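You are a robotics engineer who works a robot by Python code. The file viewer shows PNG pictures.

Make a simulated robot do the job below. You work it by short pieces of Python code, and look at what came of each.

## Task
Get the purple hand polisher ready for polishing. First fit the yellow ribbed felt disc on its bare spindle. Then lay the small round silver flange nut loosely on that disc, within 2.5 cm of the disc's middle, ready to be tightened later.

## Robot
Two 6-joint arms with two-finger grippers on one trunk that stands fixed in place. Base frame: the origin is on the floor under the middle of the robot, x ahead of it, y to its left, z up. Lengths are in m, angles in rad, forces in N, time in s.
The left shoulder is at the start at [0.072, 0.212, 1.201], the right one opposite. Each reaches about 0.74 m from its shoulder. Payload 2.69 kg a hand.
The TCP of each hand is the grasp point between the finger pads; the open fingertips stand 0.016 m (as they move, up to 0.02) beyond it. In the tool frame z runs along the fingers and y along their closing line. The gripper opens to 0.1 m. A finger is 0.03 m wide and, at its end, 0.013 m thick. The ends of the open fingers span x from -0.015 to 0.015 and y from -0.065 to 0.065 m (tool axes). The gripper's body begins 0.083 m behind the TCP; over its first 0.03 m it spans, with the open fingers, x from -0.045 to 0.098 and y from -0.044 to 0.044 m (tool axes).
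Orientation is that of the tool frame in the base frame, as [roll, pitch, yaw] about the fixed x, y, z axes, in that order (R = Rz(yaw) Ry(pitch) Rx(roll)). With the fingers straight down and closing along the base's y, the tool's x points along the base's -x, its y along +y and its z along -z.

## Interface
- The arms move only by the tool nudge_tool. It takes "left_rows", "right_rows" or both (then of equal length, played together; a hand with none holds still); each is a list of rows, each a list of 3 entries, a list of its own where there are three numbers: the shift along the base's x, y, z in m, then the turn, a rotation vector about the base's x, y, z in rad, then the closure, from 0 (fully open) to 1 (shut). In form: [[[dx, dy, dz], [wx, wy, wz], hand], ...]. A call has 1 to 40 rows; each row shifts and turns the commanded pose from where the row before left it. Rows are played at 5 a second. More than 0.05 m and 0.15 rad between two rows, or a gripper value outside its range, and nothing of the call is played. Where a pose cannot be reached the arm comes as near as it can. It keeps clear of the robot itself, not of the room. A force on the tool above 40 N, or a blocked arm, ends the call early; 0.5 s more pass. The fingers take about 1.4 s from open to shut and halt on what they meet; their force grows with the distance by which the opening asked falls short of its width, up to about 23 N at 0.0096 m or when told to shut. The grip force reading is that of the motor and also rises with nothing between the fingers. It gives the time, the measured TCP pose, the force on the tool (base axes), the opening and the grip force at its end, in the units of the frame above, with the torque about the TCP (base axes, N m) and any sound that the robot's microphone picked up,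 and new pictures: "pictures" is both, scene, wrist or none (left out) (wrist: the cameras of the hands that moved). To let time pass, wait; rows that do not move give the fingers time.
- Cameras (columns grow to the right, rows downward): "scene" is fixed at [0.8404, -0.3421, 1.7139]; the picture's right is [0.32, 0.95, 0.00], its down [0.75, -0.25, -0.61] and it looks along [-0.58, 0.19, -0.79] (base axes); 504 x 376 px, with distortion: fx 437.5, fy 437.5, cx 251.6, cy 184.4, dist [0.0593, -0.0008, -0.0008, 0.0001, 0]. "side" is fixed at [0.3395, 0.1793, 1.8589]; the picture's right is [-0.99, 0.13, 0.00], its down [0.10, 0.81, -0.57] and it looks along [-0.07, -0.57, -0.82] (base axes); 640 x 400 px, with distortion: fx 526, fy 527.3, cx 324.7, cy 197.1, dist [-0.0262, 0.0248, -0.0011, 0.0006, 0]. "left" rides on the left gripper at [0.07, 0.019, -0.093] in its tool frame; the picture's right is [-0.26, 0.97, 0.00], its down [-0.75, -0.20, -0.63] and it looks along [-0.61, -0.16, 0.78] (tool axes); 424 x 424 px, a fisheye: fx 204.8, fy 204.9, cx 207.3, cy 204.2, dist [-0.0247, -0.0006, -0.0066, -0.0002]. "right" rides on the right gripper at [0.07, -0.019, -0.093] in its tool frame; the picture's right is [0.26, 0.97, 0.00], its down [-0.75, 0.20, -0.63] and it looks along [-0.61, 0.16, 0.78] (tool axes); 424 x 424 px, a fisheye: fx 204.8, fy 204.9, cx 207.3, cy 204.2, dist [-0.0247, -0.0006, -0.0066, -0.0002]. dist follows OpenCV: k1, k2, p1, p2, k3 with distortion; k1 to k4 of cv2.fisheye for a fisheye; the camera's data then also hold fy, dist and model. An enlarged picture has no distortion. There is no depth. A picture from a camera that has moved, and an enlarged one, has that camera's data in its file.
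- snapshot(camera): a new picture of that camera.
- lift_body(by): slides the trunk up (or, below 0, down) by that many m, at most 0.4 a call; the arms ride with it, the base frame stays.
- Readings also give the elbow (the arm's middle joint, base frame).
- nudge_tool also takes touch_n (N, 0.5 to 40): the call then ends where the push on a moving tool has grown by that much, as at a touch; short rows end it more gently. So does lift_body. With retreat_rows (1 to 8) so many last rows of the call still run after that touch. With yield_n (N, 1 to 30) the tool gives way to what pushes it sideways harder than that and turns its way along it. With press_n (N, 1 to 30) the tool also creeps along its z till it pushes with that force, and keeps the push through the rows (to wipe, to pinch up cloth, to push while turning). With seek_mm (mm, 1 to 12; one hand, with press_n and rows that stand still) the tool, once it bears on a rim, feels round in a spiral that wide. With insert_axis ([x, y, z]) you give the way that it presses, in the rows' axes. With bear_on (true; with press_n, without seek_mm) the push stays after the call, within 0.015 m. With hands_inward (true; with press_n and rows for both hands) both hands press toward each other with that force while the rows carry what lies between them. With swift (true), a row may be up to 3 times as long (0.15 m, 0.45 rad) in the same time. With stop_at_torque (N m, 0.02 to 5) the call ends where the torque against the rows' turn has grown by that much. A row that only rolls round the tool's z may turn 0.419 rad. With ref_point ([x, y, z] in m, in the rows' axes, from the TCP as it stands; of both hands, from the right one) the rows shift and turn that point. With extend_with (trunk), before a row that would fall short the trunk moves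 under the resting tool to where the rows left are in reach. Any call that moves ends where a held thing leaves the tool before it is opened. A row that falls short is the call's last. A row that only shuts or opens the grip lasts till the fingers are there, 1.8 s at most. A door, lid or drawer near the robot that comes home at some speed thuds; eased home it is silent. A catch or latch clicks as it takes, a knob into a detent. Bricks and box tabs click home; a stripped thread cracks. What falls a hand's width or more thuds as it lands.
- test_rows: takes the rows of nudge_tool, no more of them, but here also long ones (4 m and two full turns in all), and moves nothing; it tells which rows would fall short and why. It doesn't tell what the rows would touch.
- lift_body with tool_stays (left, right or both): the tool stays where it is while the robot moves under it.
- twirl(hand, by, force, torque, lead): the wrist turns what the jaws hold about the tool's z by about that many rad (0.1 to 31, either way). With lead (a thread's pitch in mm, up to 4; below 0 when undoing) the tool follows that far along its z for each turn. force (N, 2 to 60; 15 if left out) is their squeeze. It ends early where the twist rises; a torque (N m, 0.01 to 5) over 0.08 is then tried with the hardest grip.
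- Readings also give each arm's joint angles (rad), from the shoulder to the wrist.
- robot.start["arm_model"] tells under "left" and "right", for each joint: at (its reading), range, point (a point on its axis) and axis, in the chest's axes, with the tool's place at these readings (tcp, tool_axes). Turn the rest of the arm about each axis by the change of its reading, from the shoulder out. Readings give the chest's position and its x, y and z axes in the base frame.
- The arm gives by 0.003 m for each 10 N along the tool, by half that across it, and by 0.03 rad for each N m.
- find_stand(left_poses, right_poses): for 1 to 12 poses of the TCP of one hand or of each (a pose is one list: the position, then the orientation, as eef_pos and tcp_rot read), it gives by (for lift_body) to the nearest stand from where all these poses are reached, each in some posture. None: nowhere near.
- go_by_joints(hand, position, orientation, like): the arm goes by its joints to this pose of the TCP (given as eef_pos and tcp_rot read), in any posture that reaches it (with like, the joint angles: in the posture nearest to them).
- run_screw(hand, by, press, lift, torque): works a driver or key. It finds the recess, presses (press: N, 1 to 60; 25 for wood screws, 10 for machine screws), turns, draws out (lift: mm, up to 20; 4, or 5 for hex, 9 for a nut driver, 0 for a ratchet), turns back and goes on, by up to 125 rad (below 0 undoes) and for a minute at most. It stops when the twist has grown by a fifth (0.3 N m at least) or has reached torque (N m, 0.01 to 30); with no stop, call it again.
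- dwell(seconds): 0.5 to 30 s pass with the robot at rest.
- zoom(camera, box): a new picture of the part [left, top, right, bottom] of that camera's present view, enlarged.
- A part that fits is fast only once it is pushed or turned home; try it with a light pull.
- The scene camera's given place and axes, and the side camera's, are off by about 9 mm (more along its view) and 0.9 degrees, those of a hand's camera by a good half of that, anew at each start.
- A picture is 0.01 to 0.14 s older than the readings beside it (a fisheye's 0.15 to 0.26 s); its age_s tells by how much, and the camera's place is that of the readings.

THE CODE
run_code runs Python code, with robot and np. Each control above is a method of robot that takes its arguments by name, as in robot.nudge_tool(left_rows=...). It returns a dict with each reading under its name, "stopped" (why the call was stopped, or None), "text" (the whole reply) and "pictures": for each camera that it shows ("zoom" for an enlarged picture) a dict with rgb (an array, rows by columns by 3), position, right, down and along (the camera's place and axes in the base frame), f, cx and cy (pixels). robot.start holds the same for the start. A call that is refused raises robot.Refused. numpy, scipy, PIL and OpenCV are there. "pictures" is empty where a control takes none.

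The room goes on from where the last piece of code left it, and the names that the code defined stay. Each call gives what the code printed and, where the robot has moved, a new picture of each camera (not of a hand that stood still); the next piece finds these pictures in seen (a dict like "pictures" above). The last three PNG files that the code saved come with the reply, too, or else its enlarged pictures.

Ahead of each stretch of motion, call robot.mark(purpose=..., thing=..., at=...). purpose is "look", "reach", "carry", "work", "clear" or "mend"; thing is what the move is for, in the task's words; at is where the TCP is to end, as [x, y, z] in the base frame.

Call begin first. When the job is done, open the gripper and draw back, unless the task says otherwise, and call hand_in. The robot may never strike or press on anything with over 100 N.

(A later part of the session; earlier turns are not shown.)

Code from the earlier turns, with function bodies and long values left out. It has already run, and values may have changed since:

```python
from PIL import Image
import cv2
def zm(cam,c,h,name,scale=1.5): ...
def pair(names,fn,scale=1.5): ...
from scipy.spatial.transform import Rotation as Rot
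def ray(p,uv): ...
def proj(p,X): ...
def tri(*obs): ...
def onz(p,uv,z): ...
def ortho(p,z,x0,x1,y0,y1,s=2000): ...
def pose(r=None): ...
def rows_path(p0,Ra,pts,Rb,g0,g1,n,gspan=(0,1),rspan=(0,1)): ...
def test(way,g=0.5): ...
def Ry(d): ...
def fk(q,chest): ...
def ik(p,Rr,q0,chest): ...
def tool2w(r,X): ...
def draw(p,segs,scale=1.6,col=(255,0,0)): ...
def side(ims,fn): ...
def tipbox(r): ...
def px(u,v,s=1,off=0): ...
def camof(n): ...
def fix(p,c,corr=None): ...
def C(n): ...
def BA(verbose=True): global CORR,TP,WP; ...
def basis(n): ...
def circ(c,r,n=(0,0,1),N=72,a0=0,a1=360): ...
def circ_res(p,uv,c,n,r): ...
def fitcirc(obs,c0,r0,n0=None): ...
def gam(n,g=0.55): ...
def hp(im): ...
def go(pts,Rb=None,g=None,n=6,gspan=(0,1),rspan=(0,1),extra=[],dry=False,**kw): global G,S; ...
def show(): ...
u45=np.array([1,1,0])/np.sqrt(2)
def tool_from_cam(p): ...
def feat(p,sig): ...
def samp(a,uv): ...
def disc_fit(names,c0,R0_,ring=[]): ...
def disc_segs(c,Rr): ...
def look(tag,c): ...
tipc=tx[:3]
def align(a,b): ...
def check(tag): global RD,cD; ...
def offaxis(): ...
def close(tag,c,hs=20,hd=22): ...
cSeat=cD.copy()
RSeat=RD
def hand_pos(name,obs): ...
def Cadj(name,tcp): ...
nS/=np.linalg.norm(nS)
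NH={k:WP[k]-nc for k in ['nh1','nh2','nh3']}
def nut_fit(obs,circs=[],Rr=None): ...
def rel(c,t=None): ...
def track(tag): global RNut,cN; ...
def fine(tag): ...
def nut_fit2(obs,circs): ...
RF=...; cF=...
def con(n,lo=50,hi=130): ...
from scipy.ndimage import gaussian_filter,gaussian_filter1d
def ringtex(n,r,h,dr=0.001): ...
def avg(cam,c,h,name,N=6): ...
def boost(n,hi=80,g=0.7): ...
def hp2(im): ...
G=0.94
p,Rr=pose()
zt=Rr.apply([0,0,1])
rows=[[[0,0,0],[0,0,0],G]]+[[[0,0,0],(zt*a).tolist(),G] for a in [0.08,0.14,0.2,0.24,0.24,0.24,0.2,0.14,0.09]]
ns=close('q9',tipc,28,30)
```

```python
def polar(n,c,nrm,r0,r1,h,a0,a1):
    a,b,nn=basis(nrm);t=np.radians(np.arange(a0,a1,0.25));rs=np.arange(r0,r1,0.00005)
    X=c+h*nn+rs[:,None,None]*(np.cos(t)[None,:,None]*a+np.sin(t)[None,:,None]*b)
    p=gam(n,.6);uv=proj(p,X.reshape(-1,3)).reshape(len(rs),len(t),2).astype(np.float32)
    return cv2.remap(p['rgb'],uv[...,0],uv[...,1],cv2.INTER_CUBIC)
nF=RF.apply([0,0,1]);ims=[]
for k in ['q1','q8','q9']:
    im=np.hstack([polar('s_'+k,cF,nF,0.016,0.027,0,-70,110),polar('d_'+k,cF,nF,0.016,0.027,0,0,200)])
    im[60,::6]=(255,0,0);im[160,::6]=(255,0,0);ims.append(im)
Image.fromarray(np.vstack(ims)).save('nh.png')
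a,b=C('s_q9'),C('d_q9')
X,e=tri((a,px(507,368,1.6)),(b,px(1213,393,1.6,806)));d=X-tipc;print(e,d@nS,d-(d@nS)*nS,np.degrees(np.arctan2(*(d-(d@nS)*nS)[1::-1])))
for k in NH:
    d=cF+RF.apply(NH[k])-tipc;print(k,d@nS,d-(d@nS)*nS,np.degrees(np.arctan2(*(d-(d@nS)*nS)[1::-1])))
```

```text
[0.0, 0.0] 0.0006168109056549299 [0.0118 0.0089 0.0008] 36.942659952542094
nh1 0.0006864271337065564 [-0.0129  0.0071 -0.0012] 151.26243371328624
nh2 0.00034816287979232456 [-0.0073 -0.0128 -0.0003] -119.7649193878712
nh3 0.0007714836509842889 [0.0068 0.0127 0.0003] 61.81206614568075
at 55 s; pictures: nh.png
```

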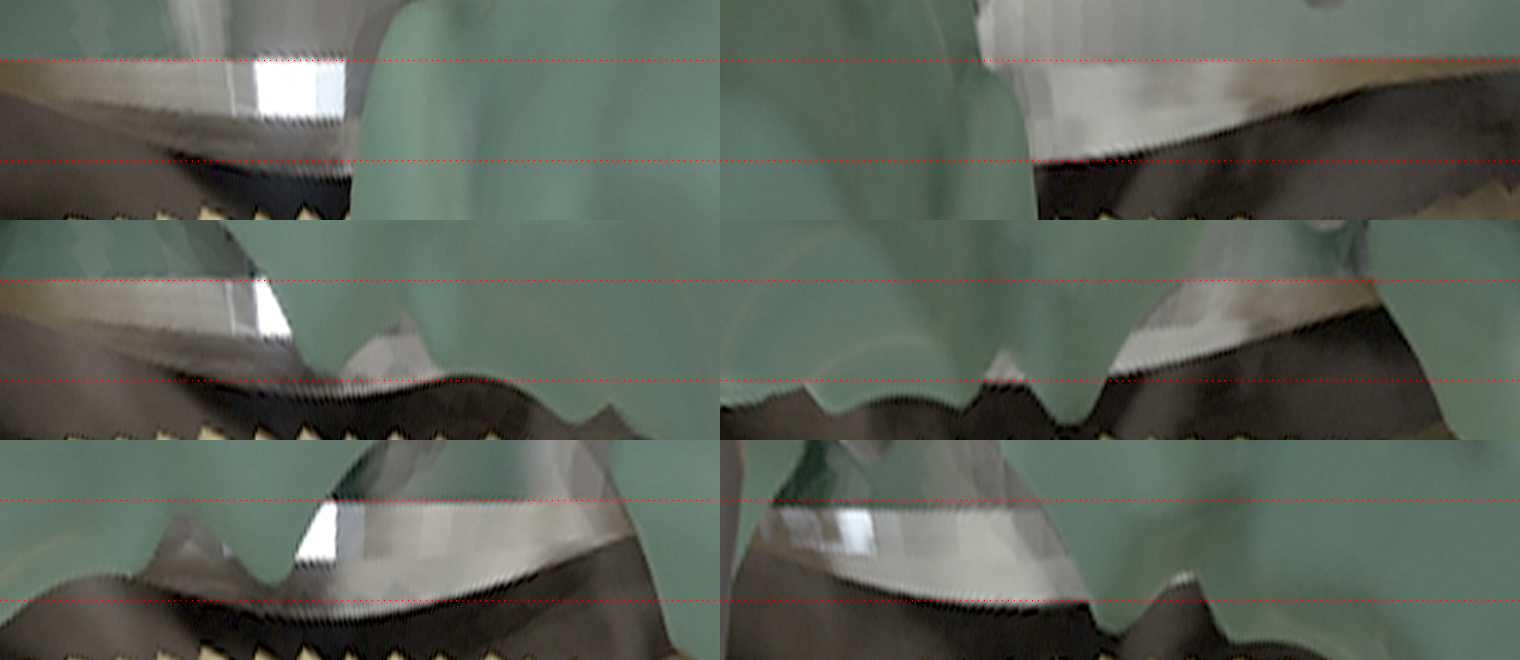

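```python
p,Rr=pose();print('tool up',-Rr.apply([0,0,1]),'nut',nF,'disc',nS)
ref=(-nS*0.025).tolist()
S=robot.nudge_tool(right_rows=[[[0,0,0],(u45*0.007).tolist(),G]]+[[[0,0,0],[0,0,0],G]]*5,press_n=8,ref_point=ref);show()
def load():
    F=np.array(S['right_wrist_force'])+[0,0,0.3];Tq=np.array(S['right_torque'])-np.cross(-nS*0.025,F)
    print('F',F,'centre of pressure mm',np.round(np.array([-Tq[1],Tq[0]])/max(F[2],.1)*1000,1),'Tz',round(Tq[2],3))
load()
```

```text
tool up [-0.09    0.0252  0.9956] nut [-0.0924  0.0159  0.9956] disc [-0.0837  0.0209  0.9963]
stopped: None t 56.1
{'eef_pos': [0.2873, -0.475, 0.9619], 'tcp_rot': [3.058, -0.044, 0.807], 'wrist_force': [-0.8, -2.3, 7.9], 'mean force': [-0.99, -2.13, 7.59], 'torque': [-0.04, 0.06, 0.04], 'width': 0.0061, 'finger_force': 0.0, 'joint angles': [-0.293, 1.278, 0.0, 1.599, -1.88, 1.21, -0.857], 'elbow': [0.0436, -0.4873, 1.2391]} [-0.0011, 0.0015, 1.3197]
right joints allow a turn about the tool's z of: [3.84, -2.094]
F [-0.8 -2.3  8.2] centre of pressure mm [-7.   2.6] Tz 0.045
at 56 s; pictures: scene, side
```

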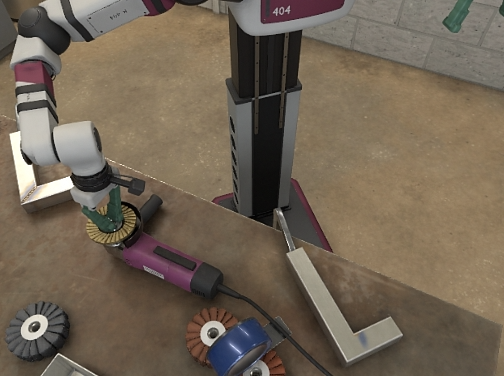

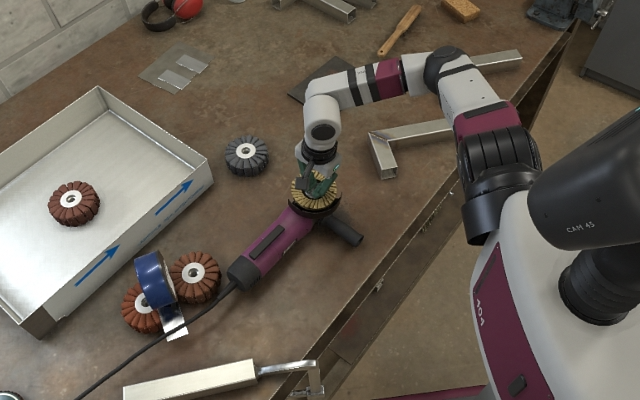

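```python
p,Rr=pose();zt=Rr.apply([0,0,1])
rows=[[[0,0,0],(zt*a).tolist(),G] for a in [0.08,0.14,0.2,0.24,0.26,0.26,0.26,0.24,0.2,0.14,0.08]]
print(robot.test_rows(right_rows=rows)['text'])
S=robot.nudge_tool(right_rows=rows,press_n=8,stop_at_torque=0.2);show();load()
ns=close('q10',tipc,28,30);zm('right',(212,180),110,'r_q10')
side([draw(gam(k,.7),[circ(cF,0.019,nF)],1.6) for k in ns],'ni.png')
side([draw(gam('r_q10',.7),[],2)],'nj.png')
```

```text
every row is in reach
stopped: None t 58.8
{'eef_pos': [0.2888, -0.4755, 0.961], 'tcp_rot': [-3.056, -0.052, -1.293], 'wrist_force': [1.0, -3.6, 8.4], 'torque': [-0.07, 0.0, 0.03], 'width': 0.0061, 'finger_force': 0.1, 'joint angles': [-0.293, 1.278, 0.0, 1.602, -1.881, 1.203, 1.239], 'elbow': [0.041, -0.4908, 1.2376]} [-0.0008, 0.0013, 1.3196]
right joints allow a turn about the tool's z of: [1.745, -4.189]
F [ 1.  -3.6  8.7] centre of pressure mm [-5.   2.8] Tz 0.037
at 59 s; pictures: scene, right, side, ni.png, nj.png
```

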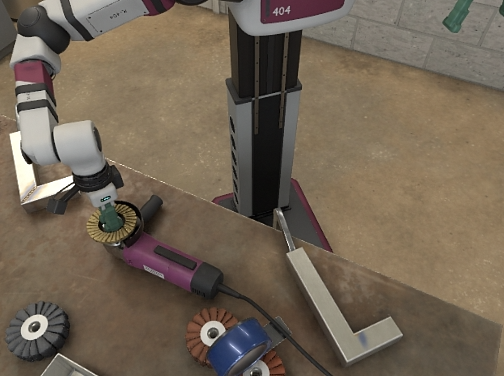

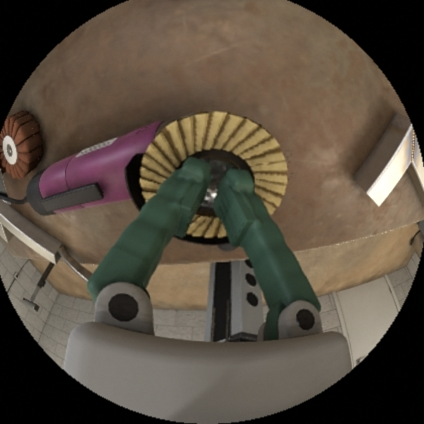

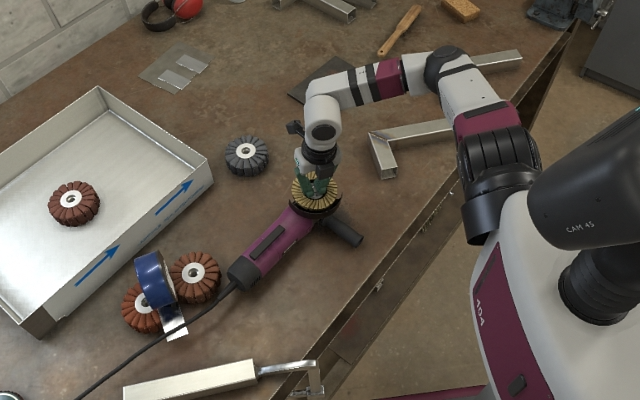

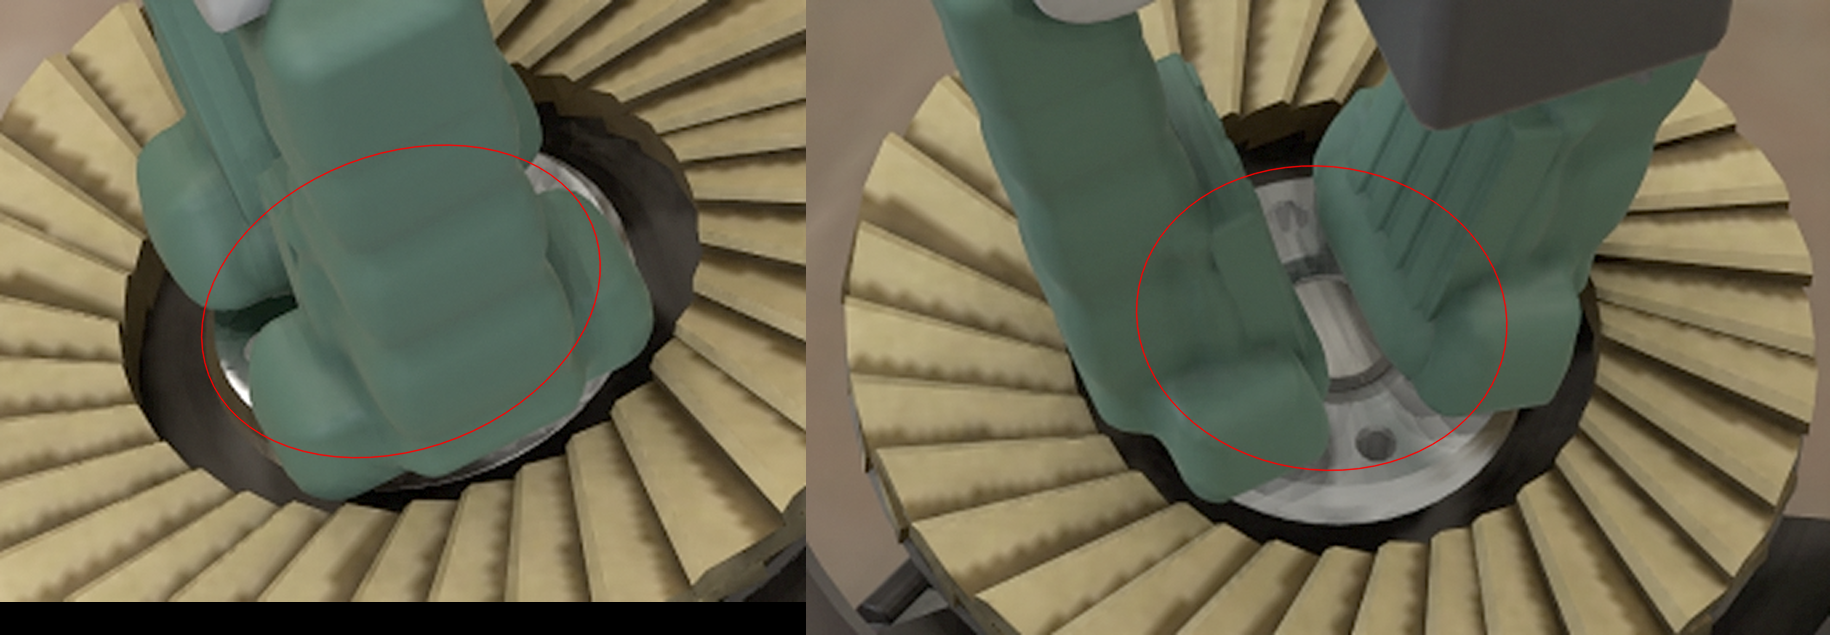

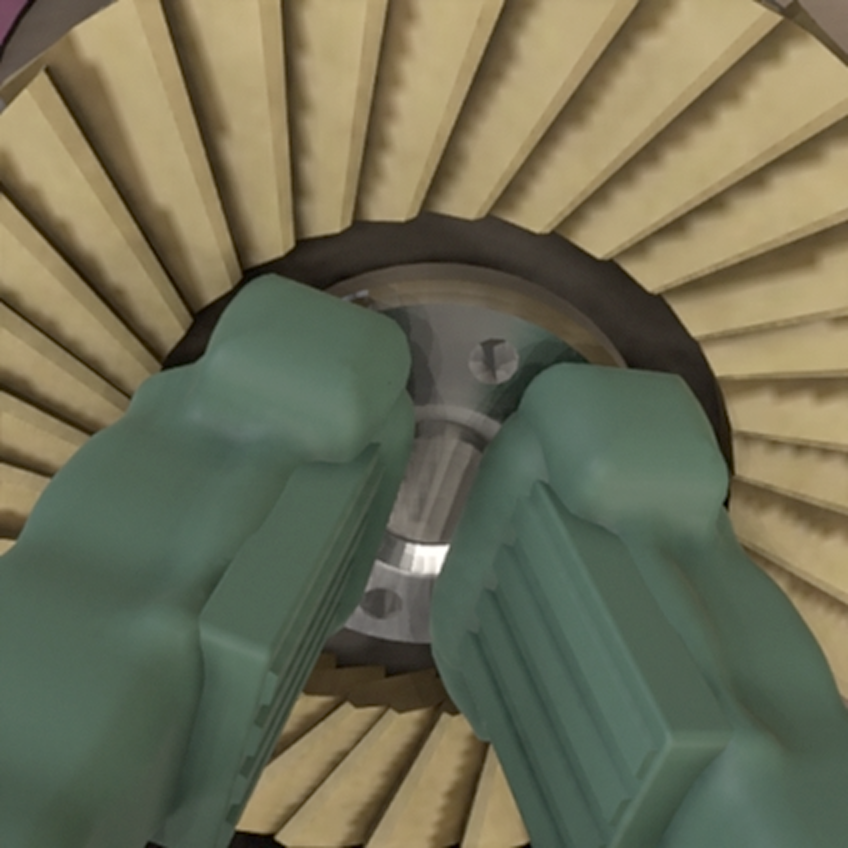

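```python
ns2=look('c10',cSeat+[0,0,0.008]);cD,RD=disc_fit(ns2,cSeat+[-0.001,0.0015,0],RSeat);print('disc shift',cD-cSeat)
nD=RD.apply([0,0,1]);tip2=cD+(RD*RSeat.inv()).apply(tipc-cSeat)
b=C('d_q10');a=C('s_q10')
# nut holes seen by the side camera, on the assumption of no drop
for uv in [(1375,443),(1292,215)]:
    o_,d_=ray(b,px(*uv,1.6,806));X=o_+d_*((tip2+nD*0.0006-o_)@nD)/(d_@nD);print(X-tip2,np.linalg.norm(X-tip2))
cc=tip2+nD*0.0002
side([draw(gam(k,.7),[circ(cc,0.019,nD),circ(tip2,0.006,nD),circ(cc-nD*0.0065,0.02,nD)],1.6) for k in ns],'ni.png')
zm('right',(212,186),40,'r_q11');side([draw(gam('r_q11',.6),[],2),draw(gam('r_q7',.6),[],2)],'nj.png')
```

```text
corr [(23631, np.float64(0.92)), (18959, np.float64(0.93))] hub [ 0.29   -0.4756  0.9259] normal [-0.0965  0.0377  0.9946] spin 0.055
disc shift [-0.0011  0.0011  0.0002]
[-0.0028  0.0149 -0.0002] 0.01519085299866106
[ 0.0026 -0.0134  0.0014] 0.013699332802043909
at 59 s; pictures: ni.png, nj.png
```

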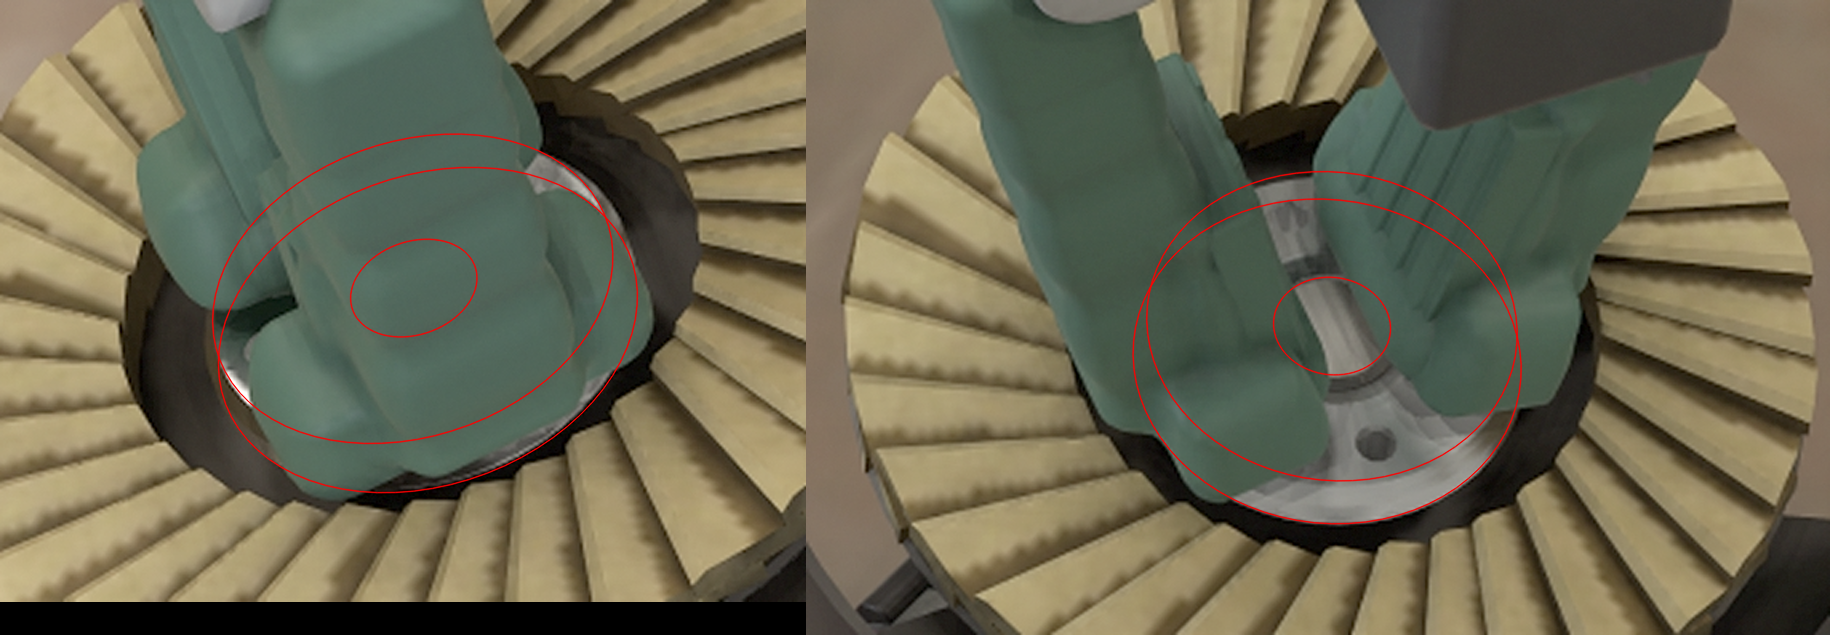

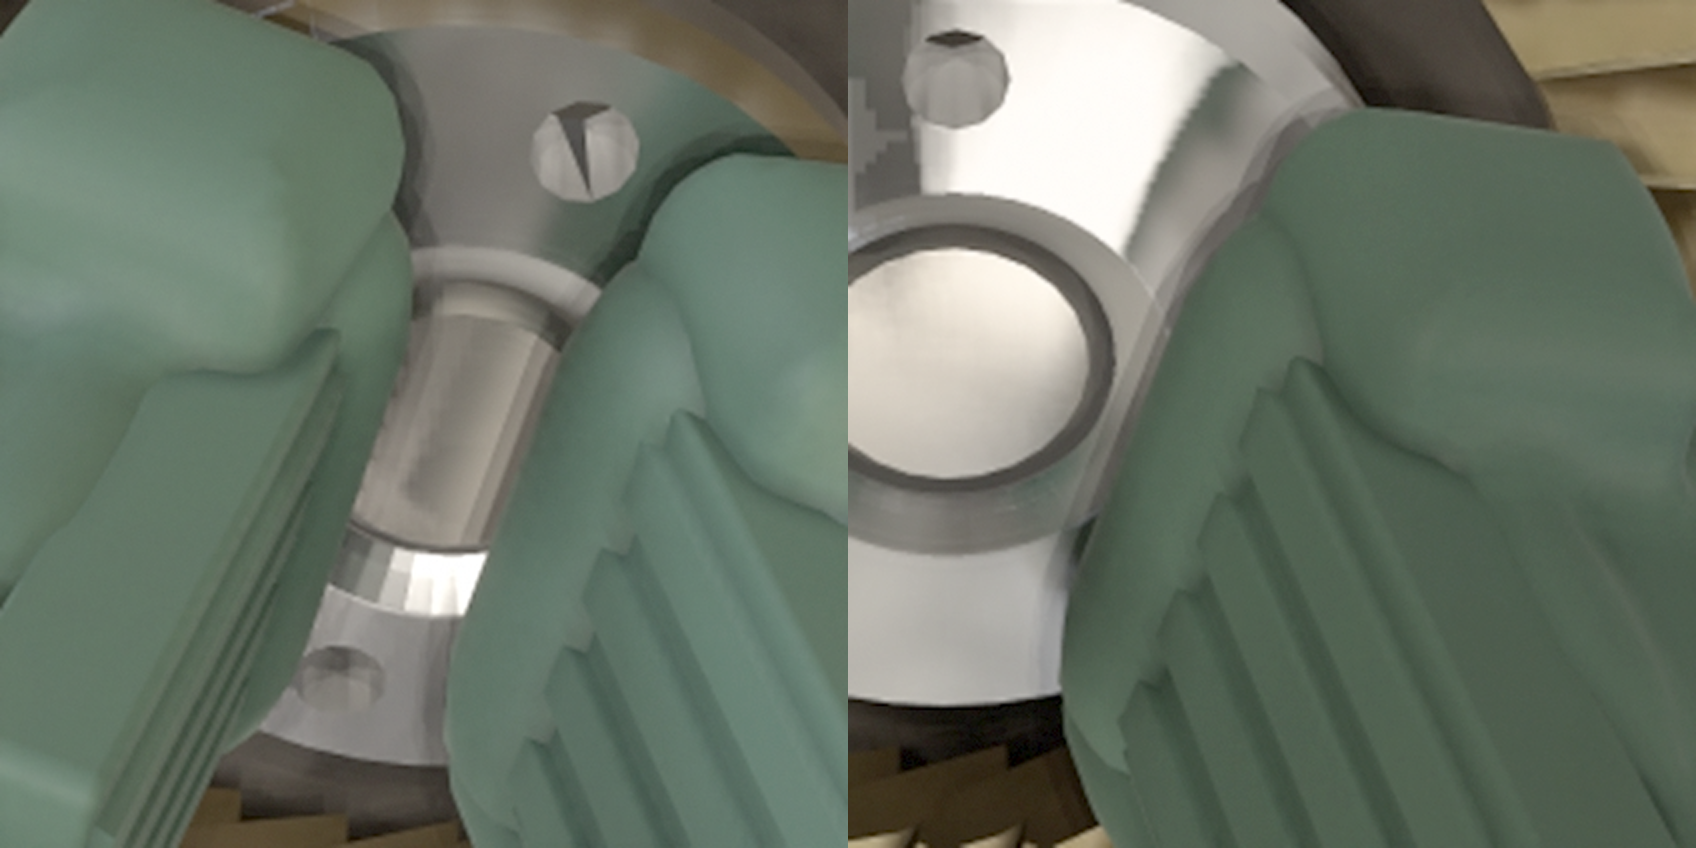

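```python
p,Rr=pose();zt=Rr.apply([0,0,1])
robot.mark(purpose='mend',thing='small round silver flange nut',at=p.tolist())
a_=np.array([0.08,0.14,0.2,0.25,0.27,0.27,0.27,0.27,0.27,0.27,0.25,0.2,0.13,0.08]);print(a_.sum())
rows=[[[0,0,0],(-zt*a).tolist(),G] for a in a_]
print(robot.test_rows(right_rows=rows)['text'])
S=robot.nudge_tool(right_rows=rows,press_n=7,stop_at_torque=0.2);show();load()
ns=close('q12',tipc,28,30);zm('right',(212,180),110,'r_q12')
side([draw(gam(k,.7),[circ(cF,0.019,nF)],1.6) for k in ns],'nk.png')
side([draw(gam('r_q12',.7),[],2)],'nl.png')
```

```text
2.95
every row is in reach
stopped: None t 62.0
{'eef_pos': [0.2883, -0.4734, 0.9608], 'tcp_rot': [3.052, 0.034, 1.65], 'wrist_force': [-1.6, 2.8, 7.2], 'torque': [0.06, 0.13, -0.04], 'width': 0.0061, 'finger_force': 0.1, 'joint angles': [-0.293, 1.276, 0.0, 1.607, -1.885, 1.21, -1.696], 'elbow': [0.044, -0.4868, 1.2343]} [-0.0009, 0.0016, 1.3211]
right joints allow a turn about the tool's z of: [4.712, -1.222]
F [-1.6  2.8  7.5] centre of pressure mm [-14.1  -0.8] Tz -0.045
at 62 s; pictures: scene, right, side, nk.png, nl.png
```

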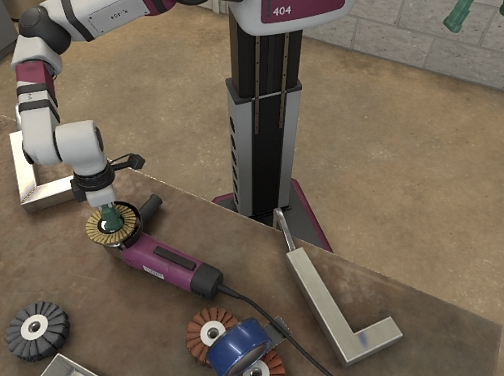

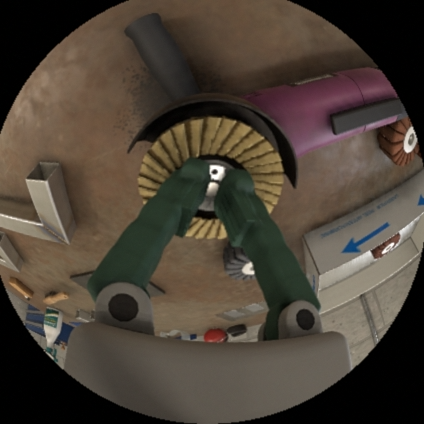

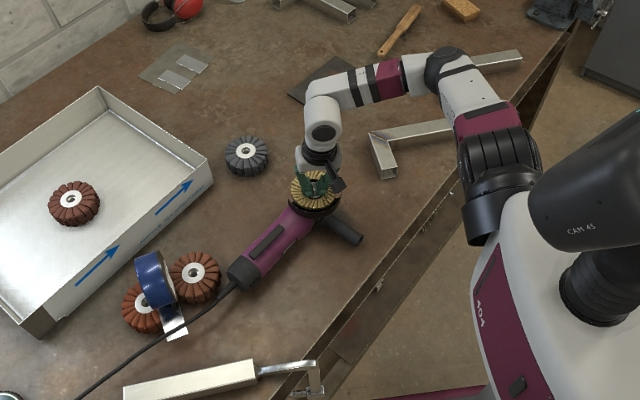

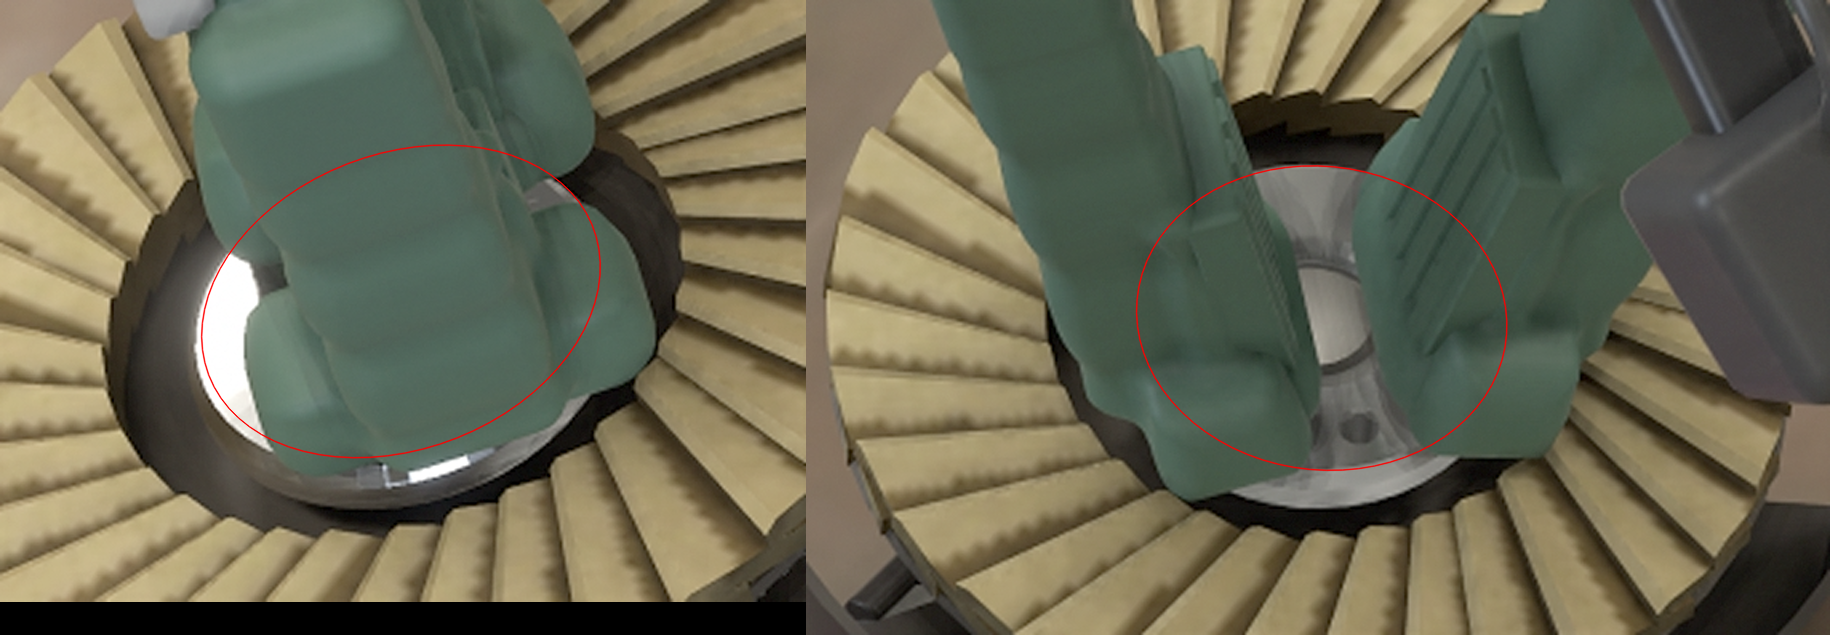

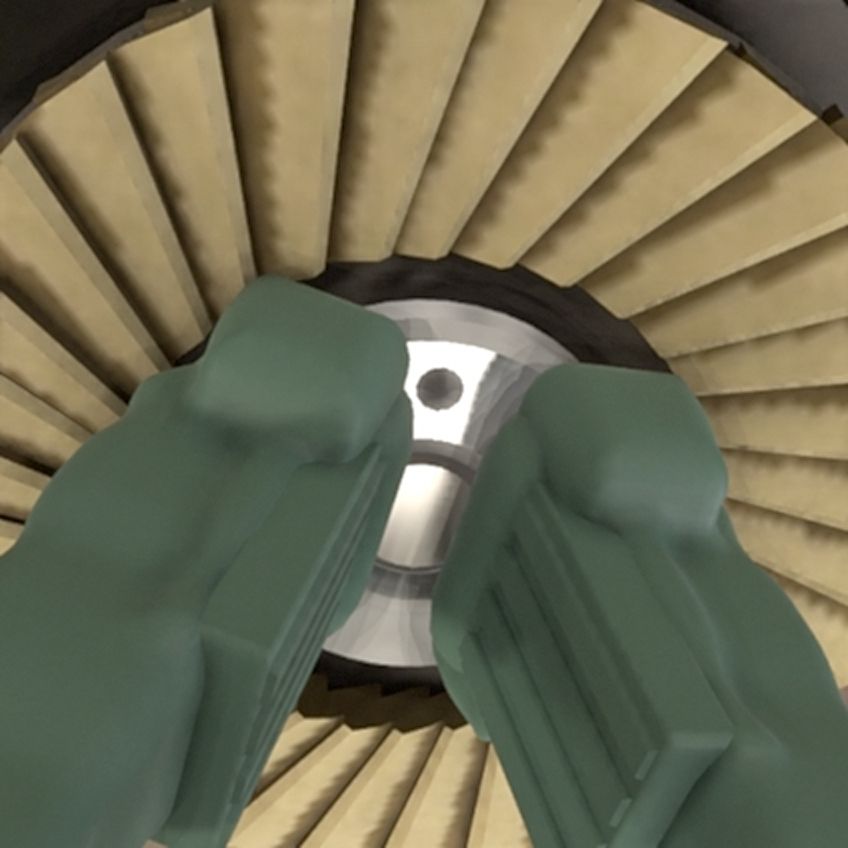

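```python
p,Rr=pose()
RT=align(np.array([0,0,1.]),np.array([-0.082,0.021,1])/np.linalg.norm([-0.082,0.021,1]))*Ry(-180-30)
print(RT.as_euler('xyz'),(RT*Rr.inv()).as_rotvec())
dT=Rr.apply([0,0,1]);
tl=align(-dT,np.array([-0.082,0.021,0.9964])).as_rotvec();print('tilt fix',tl)
rows=[[(nS*0.003+[0,-0.0005,0]).tolist(),[0,0,0],G],[(nS*0.003+[0,-0.002,0]).tolist(),tl.tolist(),G]]
zt=Rot.from_rotvec(tl).apply(dT)
rows+=[[[0,0,0],(zt*a).tolist(),G] for a in [0.15,0.3,0.4,0.4,0.4,0.3,0.15]]
S=robot.nudge_tool(right_rows=rows);show()
ns=close('q13',tipc,28,30);zm('right',(212,180),110,'r_q13')
side([draw(gam(k,.7),[circ(cF,0.019,nF)],1.6) for k in ns],'nk.png')
side([draw(gam('r_q13',.7),[],2)],'nl.png')
```

```text
[-3.1188 -0.0813 -0.5245] [ 0.1921 -0.0459 -2.1663]
tilt fix [0.0057 0.0099 0.0003]
stopped: None t 64.2
{'eef_pos': [0.2886, -0.4771, 0.9645], 'tcp_rot': [-3.129, -0.08, -0.448], 'wrist_force': [0.9, 1.0, 0.1], 'torque': [0.01, -0.01, 0.01], 'width': 0.0066, 'finger_force': 0.1, 'joint angles': [-0.284, 1.288, 0.0, 1.592, -1.866, 1.225, 0.387], 'elbow': [0.0442, -0.4897, 1.2384]} [0.0002, -0.0005, 1.3202]
right joints allow a turn about the tool's z of: [2.618, -3.316]
at 64 s; pictures: scene, right, side, nk.png, nl.png
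```

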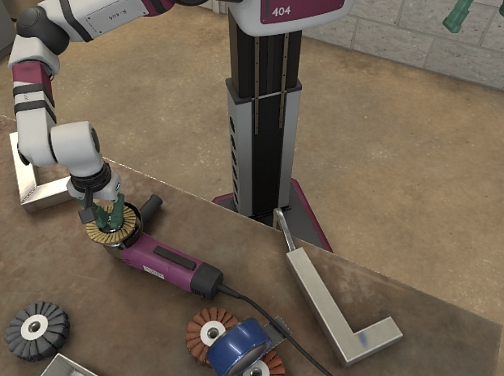

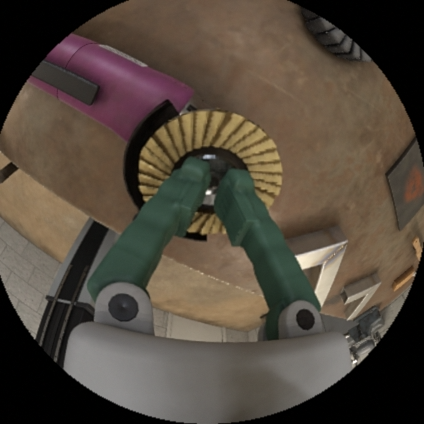

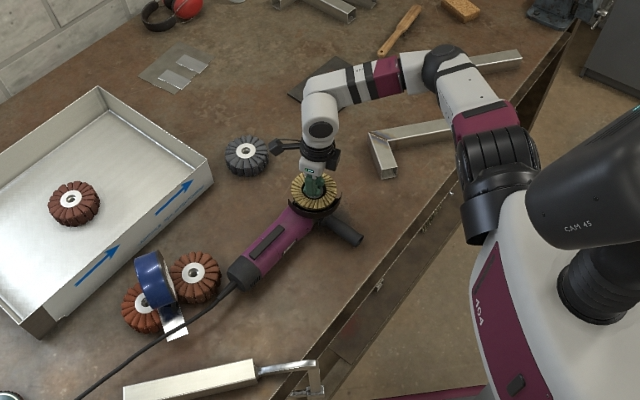

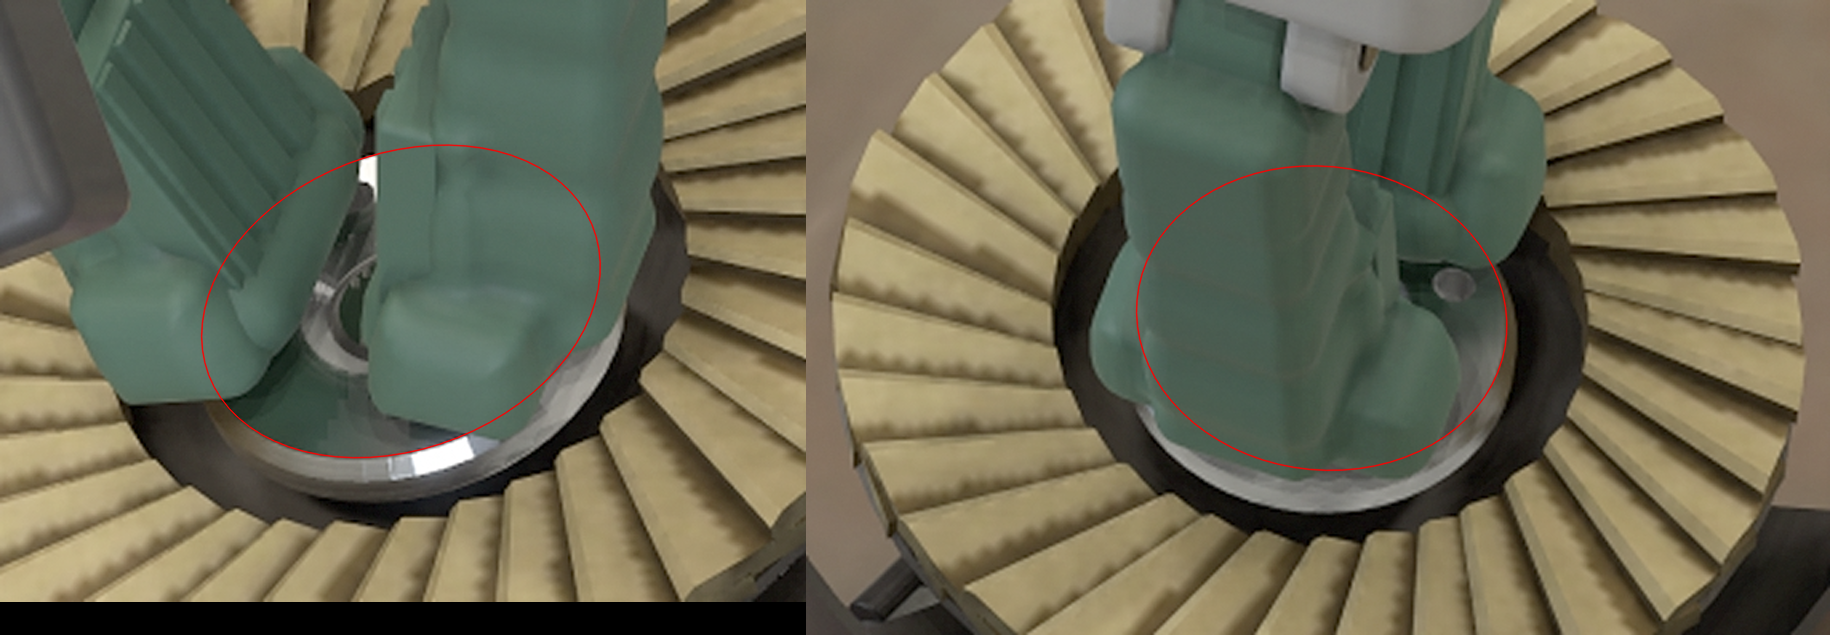

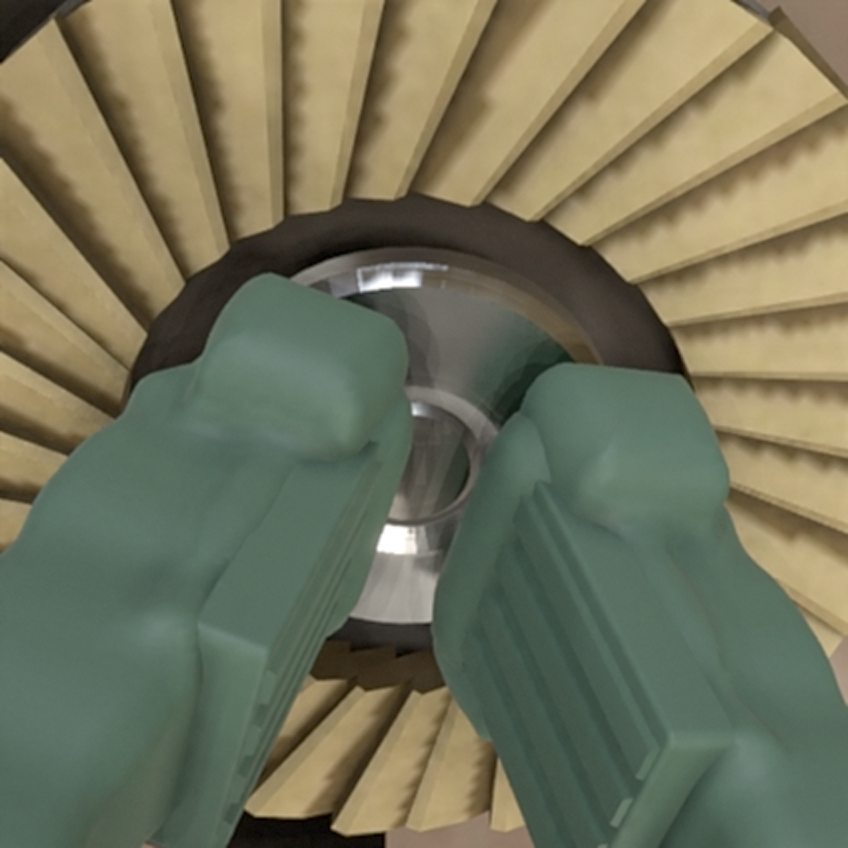

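```python
ims=[]
for k in ['q1','q13']:
    im=np.hstack([polar('s_'+k,cF,nF,0.016,0.027,0,-70,110),polar('d_'+k,cF,nF,0.016,0.027,0,0,200)])
    im[60,::6]=(255,0,0);im[160,::6]=(255,0,0);ims.append(im)
    gim=im.astype(np.float32).mean(2)
    for nm,cs,(r0,r1) in [('scene bottom',(290,340),(150,205)),('side bottom',(1050,1110),(140,195)),('scene top',(265,320),(40,85))]:
        pr_=gaussian_filter1d(gim[:,cs[0]:cs[1]].mean(1),2);g_=np.abs(np.gradient(pr_))[r0:r1];w=np.clip(g_-g_.max()*.5,0,None);print(k,nm,round(r0+(w*np.arange(len(w))).sum()/w.sum(),1))
Image.fromarray(np.vstack(ims)).save('nm.png')
ns2=look('c11',cSeat+[0,0,0.008]);cD,RD=disc_fit(ns2,cSeat,RSeat);print('disc shift',cD-cSeat)
```

```text
q1 scene bottom 175.8
q1 side bottom 159.2
q1 scene top 59.5
q13 scene bottom 180.2
q13 side bottom 161.6
q13 scene top 63.7
corr [(19005, np.float64(0.92)), (22716, np.float64(0.93))] hub [ 0.291  -0.4767  0.9257] normal [-0.084   0.0228  0.9962] spin 0.055
disc shift [-0.0001 -0.     -0.    ]
at 64 s; pictures: nm.png
```

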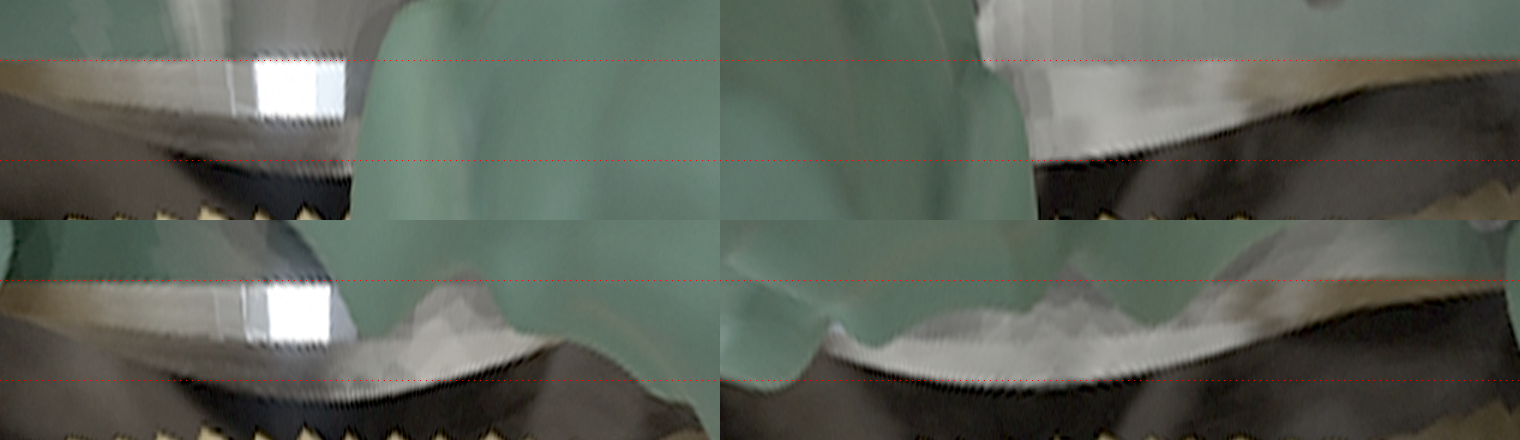

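```python
p,Rr=pose();zt=Rr.apply([0,0,1])
a_=[0.08,0.14,0.2,0.24,0.26,0.26,0.26,0.24,0.2,0.14,0.08]
rows=[[(zt*0.001).tolist(),[0,0,0],G]]*2+[[[0,0,0],[0,0,0],G]]*3+[[[0,0,0],(-zt*a).tolist(),G] for a in a_]
S=robot.nudge_tool(right_rows=rows,press_n=7,stop_at_torque=0.2);show();load()
ns=close('q14',tipc,28,30);zm('right',(212,180),110,'r_q14')
side([draw(gam(k,.7),[circ(cF,0.019,nF)],1.6) for k in ns],'nk.png')
side([draw(gam('r_q14',.7),[],2)],'nl.png')
```

```text
stopped: None t 67.9
{'eef_pos': [0.2903, -0.4767, 0.9632], 'tcp_rot': [3.065, 0.029, 1.652], 'wrist_force': [0.0, -0.1, 7.2], 'torque': [-0.01, -0.02, 0.01], 'width': 0.006, 'finger_force': 0.1, 'joint angles': [-0.278, 1.272, 0.0, 1.585, -1.88, 1.232, -1.719], 'elbow': [0.0491, -0.4858, 1.2359]} [-0.0002, 0.0013, 1.3207]
right joints allow a turn about the tool's z of: [4.712, -1.222]
F [ 0.  -0.1  7.5] centre of pressure mm [ 0.6 -0.5] Tz 0.01
at 68 s; pictures: scene, right, side, nk.png, nl.png
```

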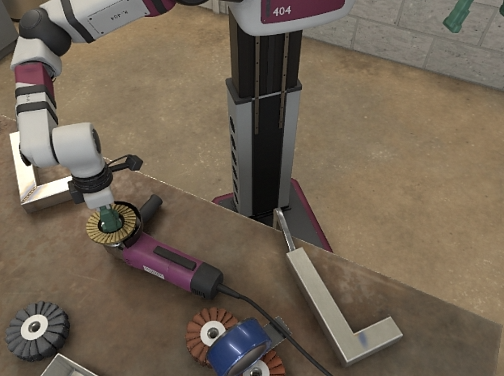

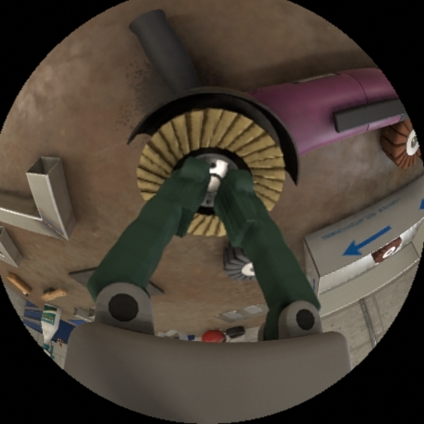

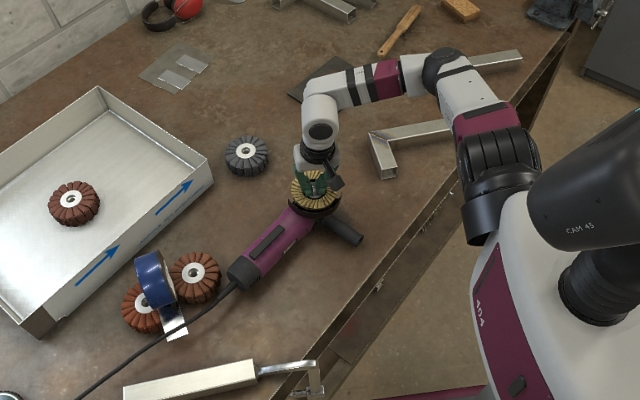

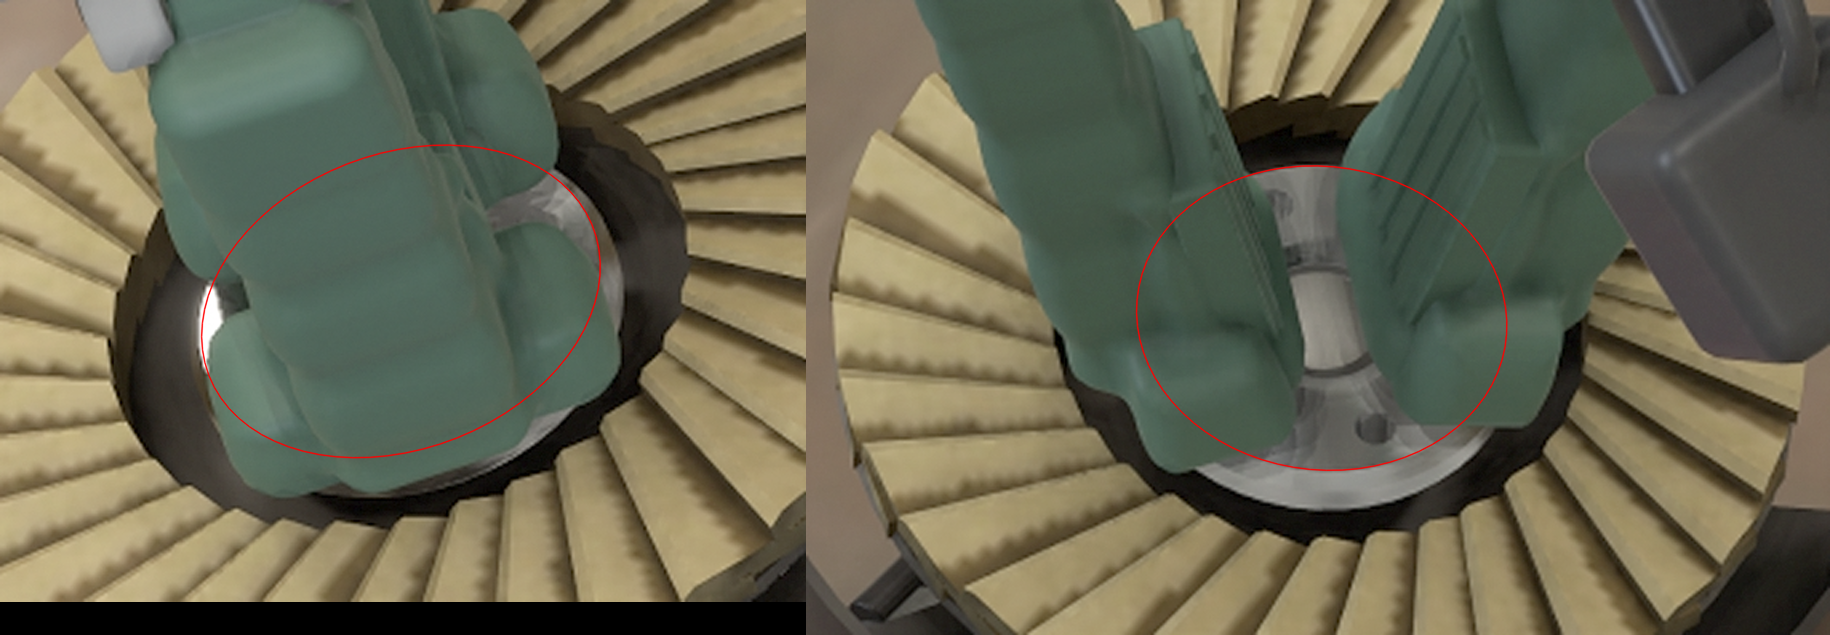

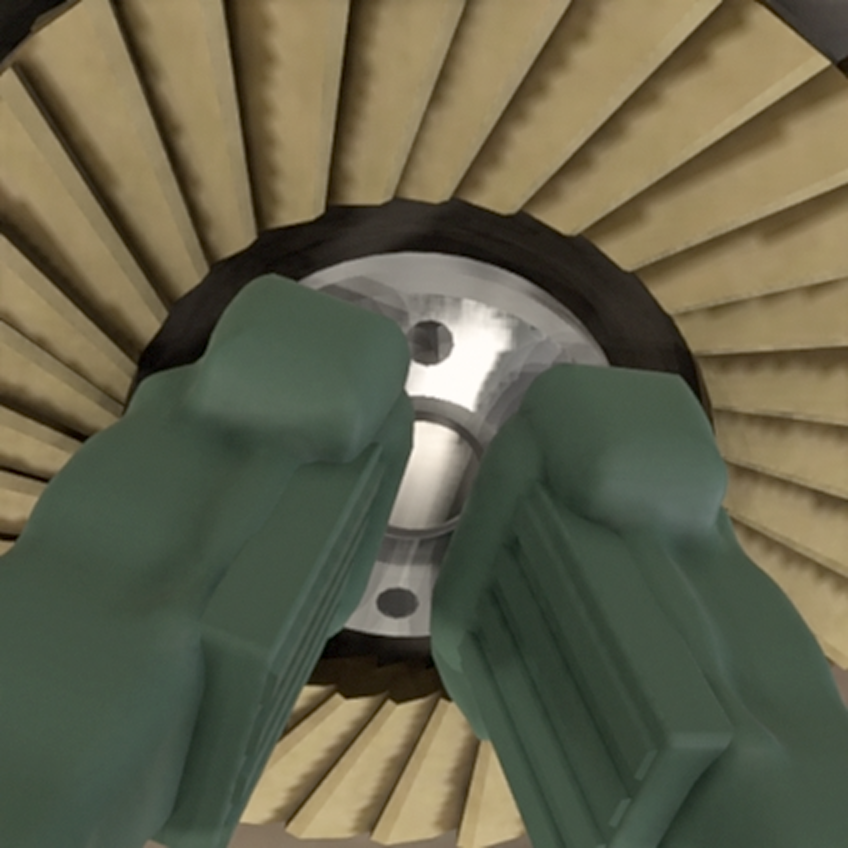

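```python
S=robot.nudge_tool(right_rows=[[(nS*b).tolist(),[0,0,0],G] for b in [0.003,0.004,0.002,0,0]]);show()
def rim(tag):
    ns=close(tag,tipc,28,30);ims=[]
    for k in ['q1',tag]:
        im=np.hstack([polar('s_'+k,cF,nF,0.014,0.027,0,-70,110),polar('d_'+k,cF,nF,0.014,0.027,0,0,200)])
        gim=im.astype(np.float32).mean(2);im[100,::6]=(255,0,0);im[200,::6]=(255,0,0);ims.append(im)
        for nm,cs,(r0,r1) in [('scene bottom',(290,340),(170,245)),('side bottom',(1050,1110),(160,235))]:
            pr_=gaussian_filter1d(gim[:,cs[0]:cs[1]].mean(1),2);g_=np.abs(np.gradient(pr_))[r0:r1];w=np.clip(g_-g_.max()*.5,0,None);print(k,nm,round(r0+(w*np.arange(len(w))).sum()/w.sum(),1))
    Image.fromarray(np.vstack(ims)).save('nm.png')
    side([draw(gam(k,.7),[circ(cF,0.019,nF)],1.6) for k in ns],'nk.png')
rim('q15')
```

```text
stopped: None t 69.4
{'eef_pos': [0.2894, -0.4766, 0.9687], 'tcp_rot': [3.07, 0.031, 1.654], 'wrist_force': [-0.2, -0.8, -0.3], 'mean force': [0.1, -0.01, -0.34], 'torque': [-0.04, 0.0, 0.0], 'width': 0.0063, 'finger_force': 0.1, 'joint angles': [-0.288, 1.302, 0.0, 1.6, -1.855, 1.229, -1.705], 'elbow': [0.0466, -0.4897, 1.2428]} [-0.0006, -0.0008, 1.3198]
right joints allow a turn about the tool's z of: [4.712, -1.222]
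q1 scene bottom 215.8
q1 side bottom 199.2
q15 scene bottom 207.7
q15 side bottom 195.5
at 69 s; pictures: scene, right, side, nm.png, nk.png
```

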